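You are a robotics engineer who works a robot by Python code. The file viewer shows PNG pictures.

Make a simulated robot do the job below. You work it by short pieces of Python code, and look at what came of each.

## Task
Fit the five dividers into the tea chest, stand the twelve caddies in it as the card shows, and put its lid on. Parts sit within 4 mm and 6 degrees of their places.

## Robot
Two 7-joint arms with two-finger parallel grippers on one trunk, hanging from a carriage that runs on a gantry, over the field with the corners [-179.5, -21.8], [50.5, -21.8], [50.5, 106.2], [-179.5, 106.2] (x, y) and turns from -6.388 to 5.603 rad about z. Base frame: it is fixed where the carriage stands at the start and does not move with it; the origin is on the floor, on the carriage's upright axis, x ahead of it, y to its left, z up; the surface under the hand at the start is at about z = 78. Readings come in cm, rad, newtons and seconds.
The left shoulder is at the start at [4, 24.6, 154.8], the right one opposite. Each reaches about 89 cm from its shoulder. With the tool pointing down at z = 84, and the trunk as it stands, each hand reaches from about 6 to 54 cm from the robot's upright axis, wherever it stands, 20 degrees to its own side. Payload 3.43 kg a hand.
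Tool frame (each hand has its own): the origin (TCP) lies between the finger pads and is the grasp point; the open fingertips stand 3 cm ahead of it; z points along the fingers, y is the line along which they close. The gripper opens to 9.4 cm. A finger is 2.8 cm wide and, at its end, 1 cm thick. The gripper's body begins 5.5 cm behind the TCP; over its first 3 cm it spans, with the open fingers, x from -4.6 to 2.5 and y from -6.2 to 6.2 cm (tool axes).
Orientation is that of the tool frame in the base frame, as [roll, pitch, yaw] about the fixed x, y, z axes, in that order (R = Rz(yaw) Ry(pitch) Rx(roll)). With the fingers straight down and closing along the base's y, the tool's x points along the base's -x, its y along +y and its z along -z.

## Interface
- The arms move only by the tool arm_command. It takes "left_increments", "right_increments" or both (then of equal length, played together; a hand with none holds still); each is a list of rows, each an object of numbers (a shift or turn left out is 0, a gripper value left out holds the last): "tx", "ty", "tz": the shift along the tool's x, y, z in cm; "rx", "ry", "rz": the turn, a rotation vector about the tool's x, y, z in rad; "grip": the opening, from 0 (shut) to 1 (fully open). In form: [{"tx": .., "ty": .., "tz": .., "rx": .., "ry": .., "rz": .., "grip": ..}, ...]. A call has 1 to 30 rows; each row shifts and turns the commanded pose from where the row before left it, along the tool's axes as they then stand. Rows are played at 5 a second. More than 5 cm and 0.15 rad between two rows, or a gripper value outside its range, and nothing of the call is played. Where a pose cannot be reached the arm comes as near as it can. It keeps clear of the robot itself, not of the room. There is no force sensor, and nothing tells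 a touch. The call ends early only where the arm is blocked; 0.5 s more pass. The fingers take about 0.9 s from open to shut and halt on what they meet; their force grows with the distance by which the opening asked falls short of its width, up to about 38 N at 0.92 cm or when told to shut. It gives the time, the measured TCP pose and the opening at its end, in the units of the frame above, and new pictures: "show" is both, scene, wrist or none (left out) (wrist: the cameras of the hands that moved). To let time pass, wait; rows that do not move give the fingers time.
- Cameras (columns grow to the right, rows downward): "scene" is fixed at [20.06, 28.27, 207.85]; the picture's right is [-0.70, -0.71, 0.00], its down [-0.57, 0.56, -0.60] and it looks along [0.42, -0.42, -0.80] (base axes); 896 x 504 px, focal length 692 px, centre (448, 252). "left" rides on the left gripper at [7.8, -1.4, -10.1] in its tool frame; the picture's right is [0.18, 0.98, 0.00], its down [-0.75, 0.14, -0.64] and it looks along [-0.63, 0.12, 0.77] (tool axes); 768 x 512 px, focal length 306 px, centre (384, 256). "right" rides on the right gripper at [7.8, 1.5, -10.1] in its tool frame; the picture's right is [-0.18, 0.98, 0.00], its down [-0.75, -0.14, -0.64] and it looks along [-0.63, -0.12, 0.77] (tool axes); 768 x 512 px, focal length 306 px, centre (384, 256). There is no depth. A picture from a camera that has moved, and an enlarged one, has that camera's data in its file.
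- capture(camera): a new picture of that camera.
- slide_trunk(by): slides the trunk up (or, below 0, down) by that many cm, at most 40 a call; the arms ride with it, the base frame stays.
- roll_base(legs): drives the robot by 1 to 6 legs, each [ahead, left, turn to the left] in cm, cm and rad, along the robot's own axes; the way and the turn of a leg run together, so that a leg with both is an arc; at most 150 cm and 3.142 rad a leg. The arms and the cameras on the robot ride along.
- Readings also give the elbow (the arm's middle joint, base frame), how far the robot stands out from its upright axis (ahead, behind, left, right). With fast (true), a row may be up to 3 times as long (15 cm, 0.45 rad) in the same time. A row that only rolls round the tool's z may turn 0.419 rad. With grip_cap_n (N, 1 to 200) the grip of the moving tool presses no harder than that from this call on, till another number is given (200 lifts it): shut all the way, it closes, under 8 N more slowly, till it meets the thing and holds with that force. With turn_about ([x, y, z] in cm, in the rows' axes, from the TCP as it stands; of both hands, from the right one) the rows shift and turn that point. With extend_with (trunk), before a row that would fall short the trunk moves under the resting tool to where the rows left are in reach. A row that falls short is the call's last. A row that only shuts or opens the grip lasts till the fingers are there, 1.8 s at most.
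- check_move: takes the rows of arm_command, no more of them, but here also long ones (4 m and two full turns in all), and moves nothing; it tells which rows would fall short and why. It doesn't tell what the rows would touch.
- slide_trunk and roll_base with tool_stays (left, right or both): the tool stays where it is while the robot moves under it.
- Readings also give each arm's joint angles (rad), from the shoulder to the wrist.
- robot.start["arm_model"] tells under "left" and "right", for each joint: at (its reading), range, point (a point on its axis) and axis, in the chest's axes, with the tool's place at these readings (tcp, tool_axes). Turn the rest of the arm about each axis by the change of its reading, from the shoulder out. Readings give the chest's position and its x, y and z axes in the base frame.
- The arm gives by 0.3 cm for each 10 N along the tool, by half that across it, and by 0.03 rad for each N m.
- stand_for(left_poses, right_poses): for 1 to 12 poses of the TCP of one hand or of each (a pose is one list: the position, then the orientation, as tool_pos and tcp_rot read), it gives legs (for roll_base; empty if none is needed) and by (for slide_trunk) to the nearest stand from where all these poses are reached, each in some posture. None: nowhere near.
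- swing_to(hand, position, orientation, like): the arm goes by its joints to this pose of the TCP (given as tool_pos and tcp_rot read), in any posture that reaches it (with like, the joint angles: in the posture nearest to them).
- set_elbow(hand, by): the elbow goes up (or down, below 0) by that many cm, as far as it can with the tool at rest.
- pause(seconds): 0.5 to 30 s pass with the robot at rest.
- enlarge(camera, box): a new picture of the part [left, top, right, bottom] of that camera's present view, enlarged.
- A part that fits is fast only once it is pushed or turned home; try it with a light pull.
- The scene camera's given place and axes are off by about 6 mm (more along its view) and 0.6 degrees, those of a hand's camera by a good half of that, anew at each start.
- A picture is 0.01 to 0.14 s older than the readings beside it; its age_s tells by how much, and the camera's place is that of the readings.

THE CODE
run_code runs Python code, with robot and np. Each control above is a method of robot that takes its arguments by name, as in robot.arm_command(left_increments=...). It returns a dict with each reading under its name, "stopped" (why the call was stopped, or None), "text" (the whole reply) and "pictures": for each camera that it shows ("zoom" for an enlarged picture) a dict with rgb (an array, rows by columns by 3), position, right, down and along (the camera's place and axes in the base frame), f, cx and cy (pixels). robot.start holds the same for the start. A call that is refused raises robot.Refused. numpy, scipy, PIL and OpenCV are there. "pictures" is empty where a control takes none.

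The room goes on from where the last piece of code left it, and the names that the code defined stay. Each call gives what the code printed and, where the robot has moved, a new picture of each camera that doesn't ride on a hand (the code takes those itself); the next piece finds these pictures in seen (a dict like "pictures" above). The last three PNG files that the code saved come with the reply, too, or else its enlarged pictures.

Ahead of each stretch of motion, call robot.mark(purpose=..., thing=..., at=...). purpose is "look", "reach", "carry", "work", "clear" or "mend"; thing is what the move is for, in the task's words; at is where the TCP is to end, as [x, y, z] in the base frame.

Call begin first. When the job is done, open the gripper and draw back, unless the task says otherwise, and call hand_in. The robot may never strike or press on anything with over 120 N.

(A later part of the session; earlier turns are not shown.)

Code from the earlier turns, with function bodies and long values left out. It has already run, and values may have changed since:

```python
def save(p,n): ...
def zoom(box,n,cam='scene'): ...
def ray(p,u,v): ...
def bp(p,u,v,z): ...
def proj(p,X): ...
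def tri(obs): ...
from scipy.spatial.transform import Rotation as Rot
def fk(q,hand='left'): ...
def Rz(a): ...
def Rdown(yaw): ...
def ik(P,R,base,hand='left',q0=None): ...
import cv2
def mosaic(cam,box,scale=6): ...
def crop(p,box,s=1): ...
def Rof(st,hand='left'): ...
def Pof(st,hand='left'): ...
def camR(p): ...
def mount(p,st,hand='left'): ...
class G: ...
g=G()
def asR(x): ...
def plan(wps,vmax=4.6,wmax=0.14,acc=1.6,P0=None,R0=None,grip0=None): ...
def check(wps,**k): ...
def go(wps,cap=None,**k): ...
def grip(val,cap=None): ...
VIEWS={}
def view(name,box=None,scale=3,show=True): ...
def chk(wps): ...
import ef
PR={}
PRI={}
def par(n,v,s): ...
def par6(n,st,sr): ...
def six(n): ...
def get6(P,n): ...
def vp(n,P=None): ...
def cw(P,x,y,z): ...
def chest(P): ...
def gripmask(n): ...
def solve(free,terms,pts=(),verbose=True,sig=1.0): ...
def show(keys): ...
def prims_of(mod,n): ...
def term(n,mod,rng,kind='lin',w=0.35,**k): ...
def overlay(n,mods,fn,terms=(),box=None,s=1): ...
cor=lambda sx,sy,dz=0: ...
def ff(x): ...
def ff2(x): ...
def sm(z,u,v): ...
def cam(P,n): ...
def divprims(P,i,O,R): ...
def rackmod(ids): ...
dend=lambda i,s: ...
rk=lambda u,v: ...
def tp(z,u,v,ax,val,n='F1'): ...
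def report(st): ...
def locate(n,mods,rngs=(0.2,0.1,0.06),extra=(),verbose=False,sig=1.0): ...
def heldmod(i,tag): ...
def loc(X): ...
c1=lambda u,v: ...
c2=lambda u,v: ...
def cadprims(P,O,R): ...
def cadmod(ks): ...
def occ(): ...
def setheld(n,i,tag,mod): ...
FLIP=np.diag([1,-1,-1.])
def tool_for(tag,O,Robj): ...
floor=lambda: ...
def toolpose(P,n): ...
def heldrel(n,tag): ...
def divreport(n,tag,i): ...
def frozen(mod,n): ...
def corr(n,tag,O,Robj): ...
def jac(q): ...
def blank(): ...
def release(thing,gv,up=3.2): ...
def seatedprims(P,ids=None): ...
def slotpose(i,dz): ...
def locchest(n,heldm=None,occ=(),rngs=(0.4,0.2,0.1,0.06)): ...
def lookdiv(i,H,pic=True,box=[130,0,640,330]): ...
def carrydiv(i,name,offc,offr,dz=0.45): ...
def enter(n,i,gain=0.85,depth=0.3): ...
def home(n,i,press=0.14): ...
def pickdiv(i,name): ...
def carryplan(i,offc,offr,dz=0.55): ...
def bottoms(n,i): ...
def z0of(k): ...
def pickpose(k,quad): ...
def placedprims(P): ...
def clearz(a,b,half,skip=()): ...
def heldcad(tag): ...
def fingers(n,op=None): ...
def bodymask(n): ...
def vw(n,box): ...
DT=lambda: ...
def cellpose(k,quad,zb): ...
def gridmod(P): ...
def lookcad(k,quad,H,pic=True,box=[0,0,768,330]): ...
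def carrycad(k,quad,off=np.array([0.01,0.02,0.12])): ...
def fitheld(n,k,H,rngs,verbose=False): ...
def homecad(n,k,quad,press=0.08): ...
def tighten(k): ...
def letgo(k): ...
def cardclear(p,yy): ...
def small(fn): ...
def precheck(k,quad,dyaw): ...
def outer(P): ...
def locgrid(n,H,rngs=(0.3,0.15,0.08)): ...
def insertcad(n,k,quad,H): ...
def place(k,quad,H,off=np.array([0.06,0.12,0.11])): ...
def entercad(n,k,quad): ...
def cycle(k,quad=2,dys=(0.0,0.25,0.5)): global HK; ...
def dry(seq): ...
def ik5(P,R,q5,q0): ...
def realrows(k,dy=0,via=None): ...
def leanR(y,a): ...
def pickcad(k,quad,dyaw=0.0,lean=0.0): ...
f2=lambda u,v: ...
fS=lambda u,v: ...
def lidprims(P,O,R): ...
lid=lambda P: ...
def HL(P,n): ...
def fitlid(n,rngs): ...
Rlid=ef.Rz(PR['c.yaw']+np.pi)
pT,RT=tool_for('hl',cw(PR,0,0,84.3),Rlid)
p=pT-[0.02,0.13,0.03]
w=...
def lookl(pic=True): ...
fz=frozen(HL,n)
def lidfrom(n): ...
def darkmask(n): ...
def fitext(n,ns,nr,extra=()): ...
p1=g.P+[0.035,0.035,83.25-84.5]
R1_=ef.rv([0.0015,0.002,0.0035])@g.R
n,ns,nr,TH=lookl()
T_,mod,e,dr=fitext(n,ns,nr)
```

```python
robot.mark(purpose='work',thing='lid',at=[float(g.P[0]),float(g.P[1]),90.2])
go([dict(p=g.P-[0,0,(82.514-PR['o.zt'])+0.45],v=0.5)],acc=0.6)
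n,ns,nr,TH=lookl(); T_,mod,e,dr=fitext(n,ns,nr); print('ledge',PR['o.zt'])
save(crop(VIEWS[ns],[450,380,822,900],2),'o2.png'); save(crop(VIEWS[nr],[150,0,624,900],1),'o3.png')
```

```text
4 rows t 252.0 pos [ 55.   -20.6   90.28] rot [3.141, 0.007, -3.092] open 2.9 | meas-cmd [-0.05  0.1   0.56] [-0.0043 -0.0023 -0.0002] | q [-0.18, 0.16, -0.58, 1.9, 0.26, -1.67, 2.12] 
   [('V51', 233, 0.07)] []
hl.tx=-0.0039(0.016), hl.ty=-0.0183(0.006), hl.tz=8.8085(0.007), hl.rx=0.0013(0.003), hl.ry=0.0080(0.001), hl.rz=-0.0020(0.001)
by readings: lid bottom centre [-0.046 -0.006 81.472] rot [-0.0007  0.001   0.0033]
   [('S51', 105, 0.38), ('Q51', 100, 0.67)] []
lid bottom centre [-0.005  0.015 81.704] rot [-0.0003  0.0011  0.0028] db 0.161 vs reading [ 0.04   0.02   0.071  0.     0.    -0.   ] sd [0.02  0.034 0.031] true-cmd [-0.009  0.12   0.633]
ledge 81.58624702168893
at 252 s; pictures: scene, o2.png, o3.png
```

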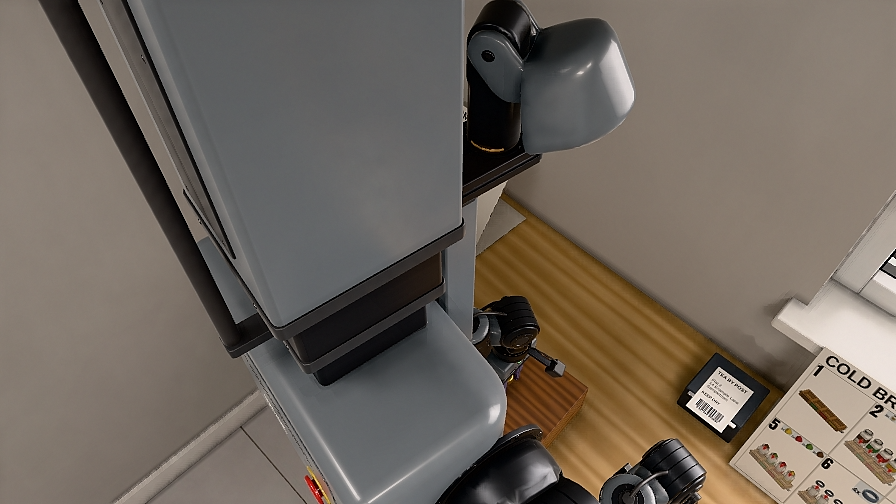

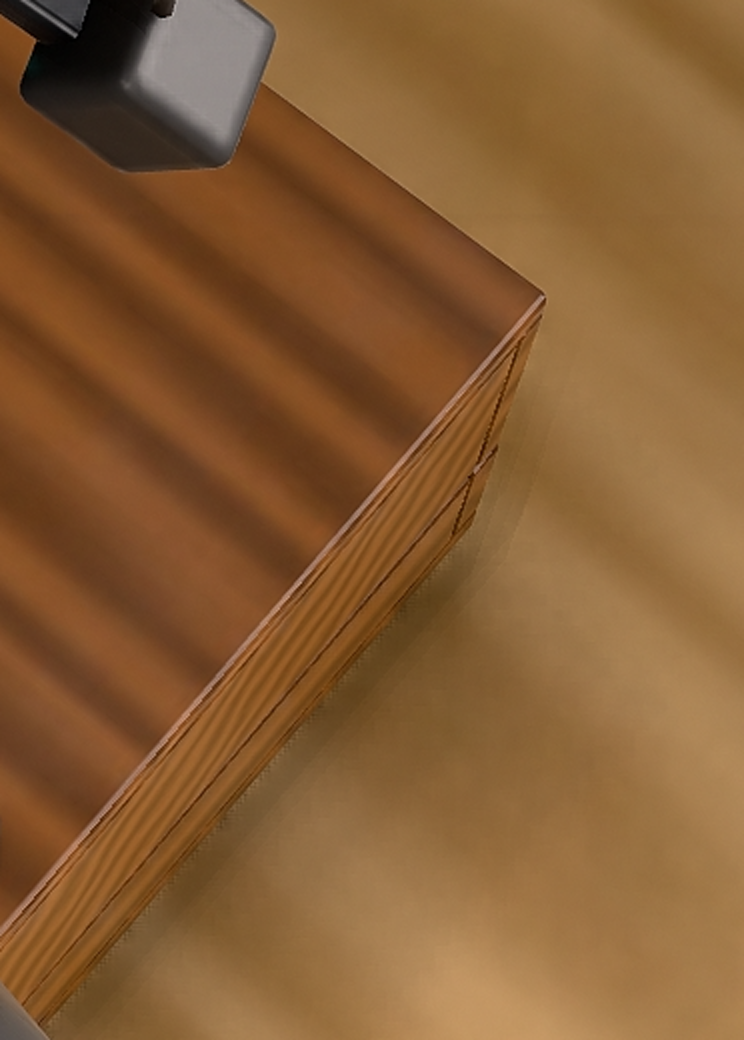

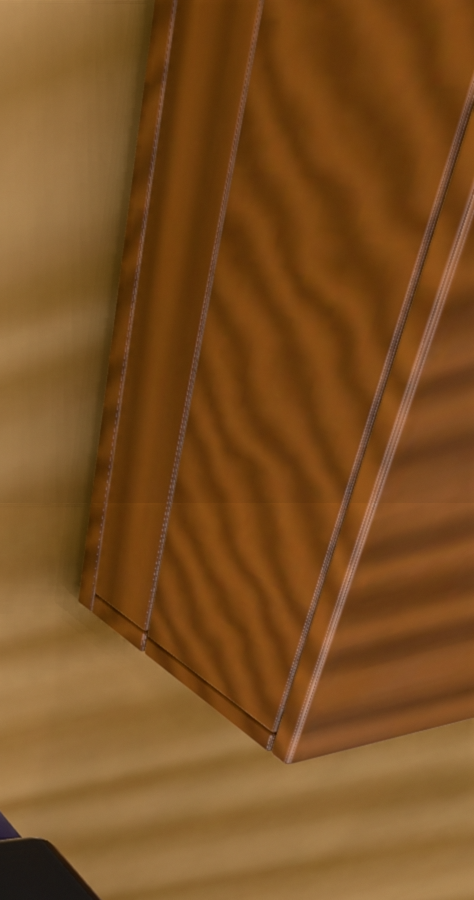

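```python
end=np.array([68.,-24.,99.])
robot.mark(purpose='clear',thing='lid',at=[float(v) for v in end])
P1=g.P+[0,0,0.5]
r0=plan([dict(p=P1)])[0]
r2,Pn,Rn,Gn=plan([dict(p=[P1[0],P1[1],98.0],b=3.0),dict(p=end)],P0=P1,grip0=1.0,acc=1.4)
rows=r0+[{'grip':1.0}]+r2
txt=robot.check_move(left_increments=rows)['text']; print(txt); assert 'every row' in txt
st=robot.arm_command(left_increments=rows); g.P=Pn[-1]; g.grip=1.0; g.st=st; report(st)
VIEWS['SZ']=mosaic('scene',[465,300,780,470],4); save(VIEWS['SZ'],'sz.png')
VIEWS['QZ']=mosaic('right',[560,0,768,400],3); save(VIEWS['QZ'],'qz.png')
save(robot.capture(camera='left')['pictures']['left'],'lz.png')
par('e.x',0,.5);par('e.y',0,.5);par('e.z',0,.3);par('e.yaw',0,.05)
lidon=lambda P: lidprims(P,cw(P,P['e.x'],P['e.y'],P['o.zt']-P['l.db']+P['e.z']),ef.Rz(P['c.yaw']+P['e.yaw']))
for rng in(0.3,0.15,0.08):
    M=ef.match(VIEWS['SZ'],cam(PR,'SZ'),lidon(PR),rng,'lab',thr=0.03,step=0.2,mask=darkmask('SZ')); solve(['e.x','e.y','e.z','e.yaw'],[('SZ',lidon,M,0.3)])
show(['e.x','e.y','e.z','e.yaw'])
```

```text
every row is in reach
t 255.3 pos [ 67.96 -23.82  99.14] rot [3.141, 0.007, -3.092] open 9.35 | meas-cmd [-0.04  0.18  0.14] [-0.0043 -0.0023 -0.0002] | q [-0.27, 0.15, -0.18, 2.19, 0.27, -1.91, 1.74] 
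   [('SZ', 255, 0.08)] []
   [('SZ', 247, 0.07)] []
   [('SZ', 249, 0.07)] []
e.x=0.0307(0.039), e.y=0.0033(0.086), e.z=0.1321(0.169), e.yaw=0.0029(0.002)
at 255 s; pictures: scene, sz.png, qz.png, lz.png
```

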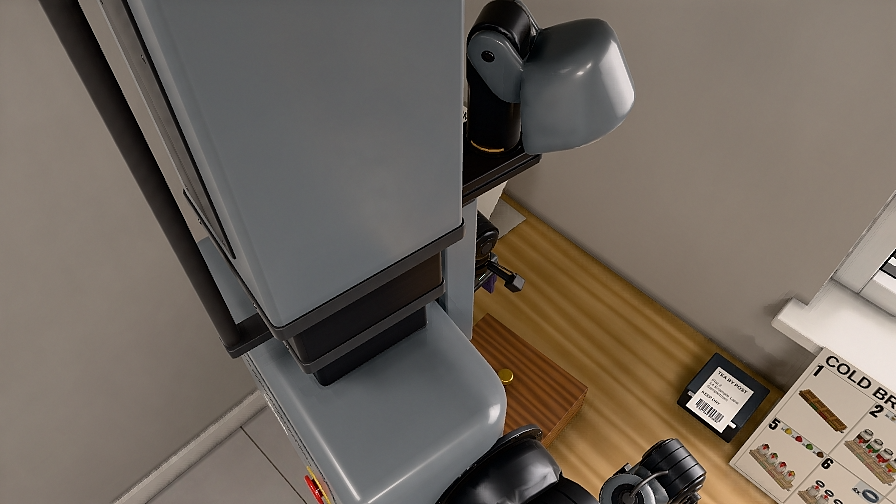

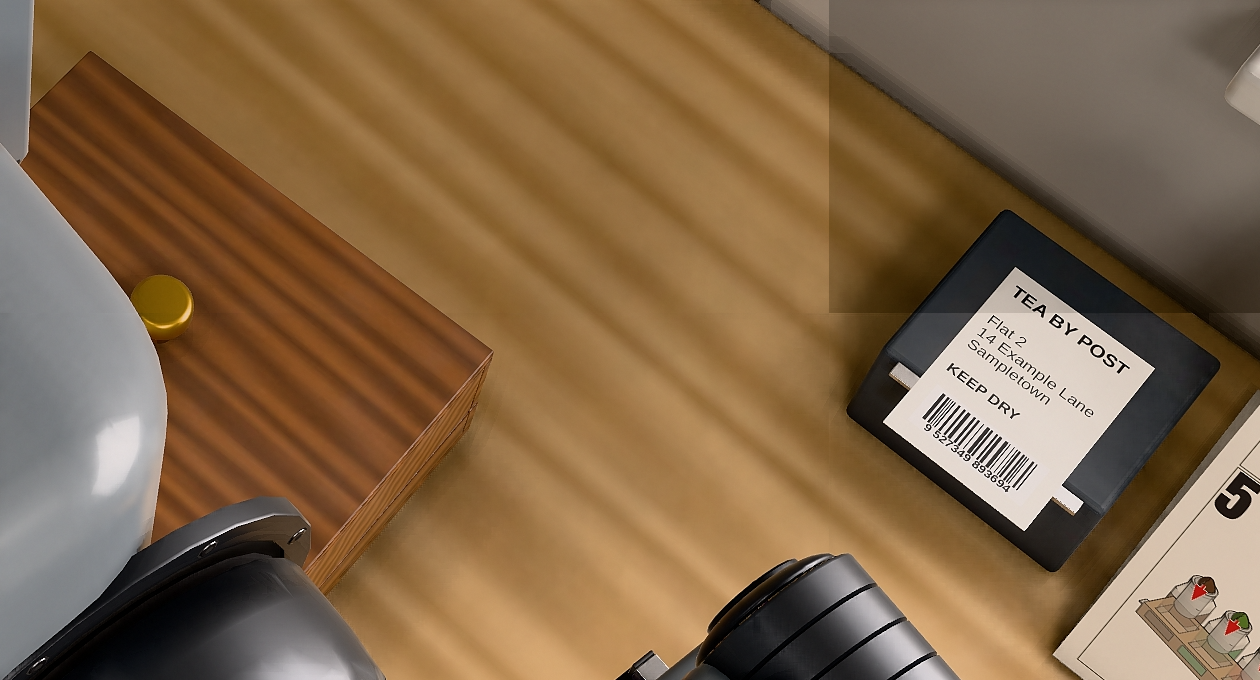

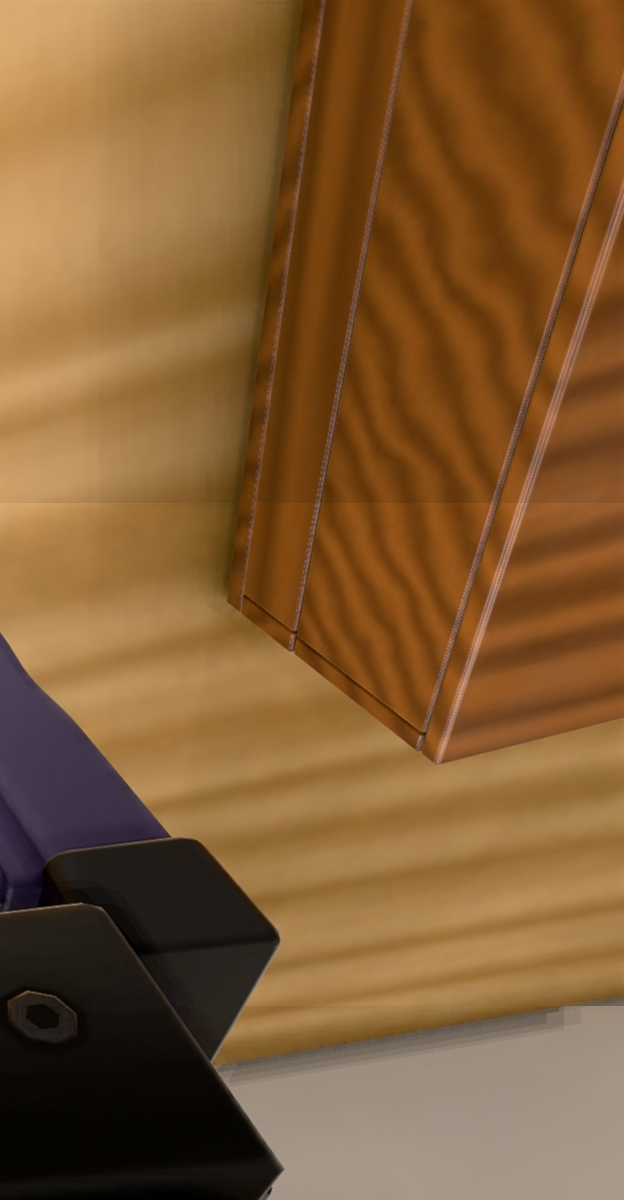

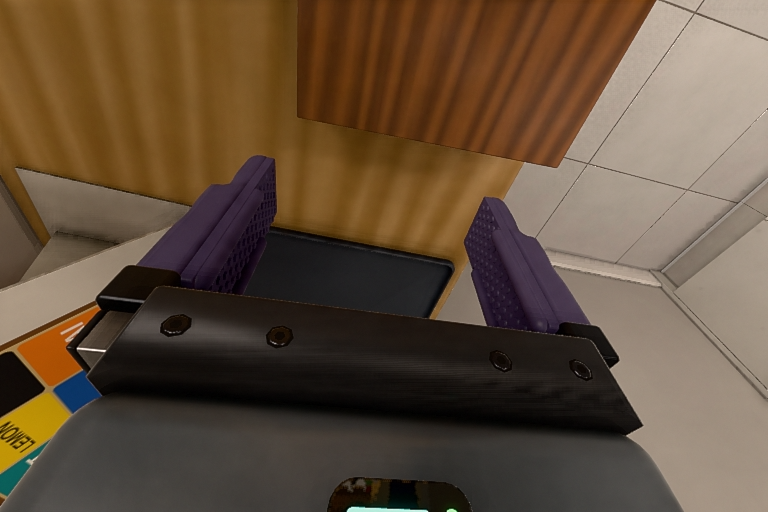

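Request:
hand_in()

```text
Handed in.
```

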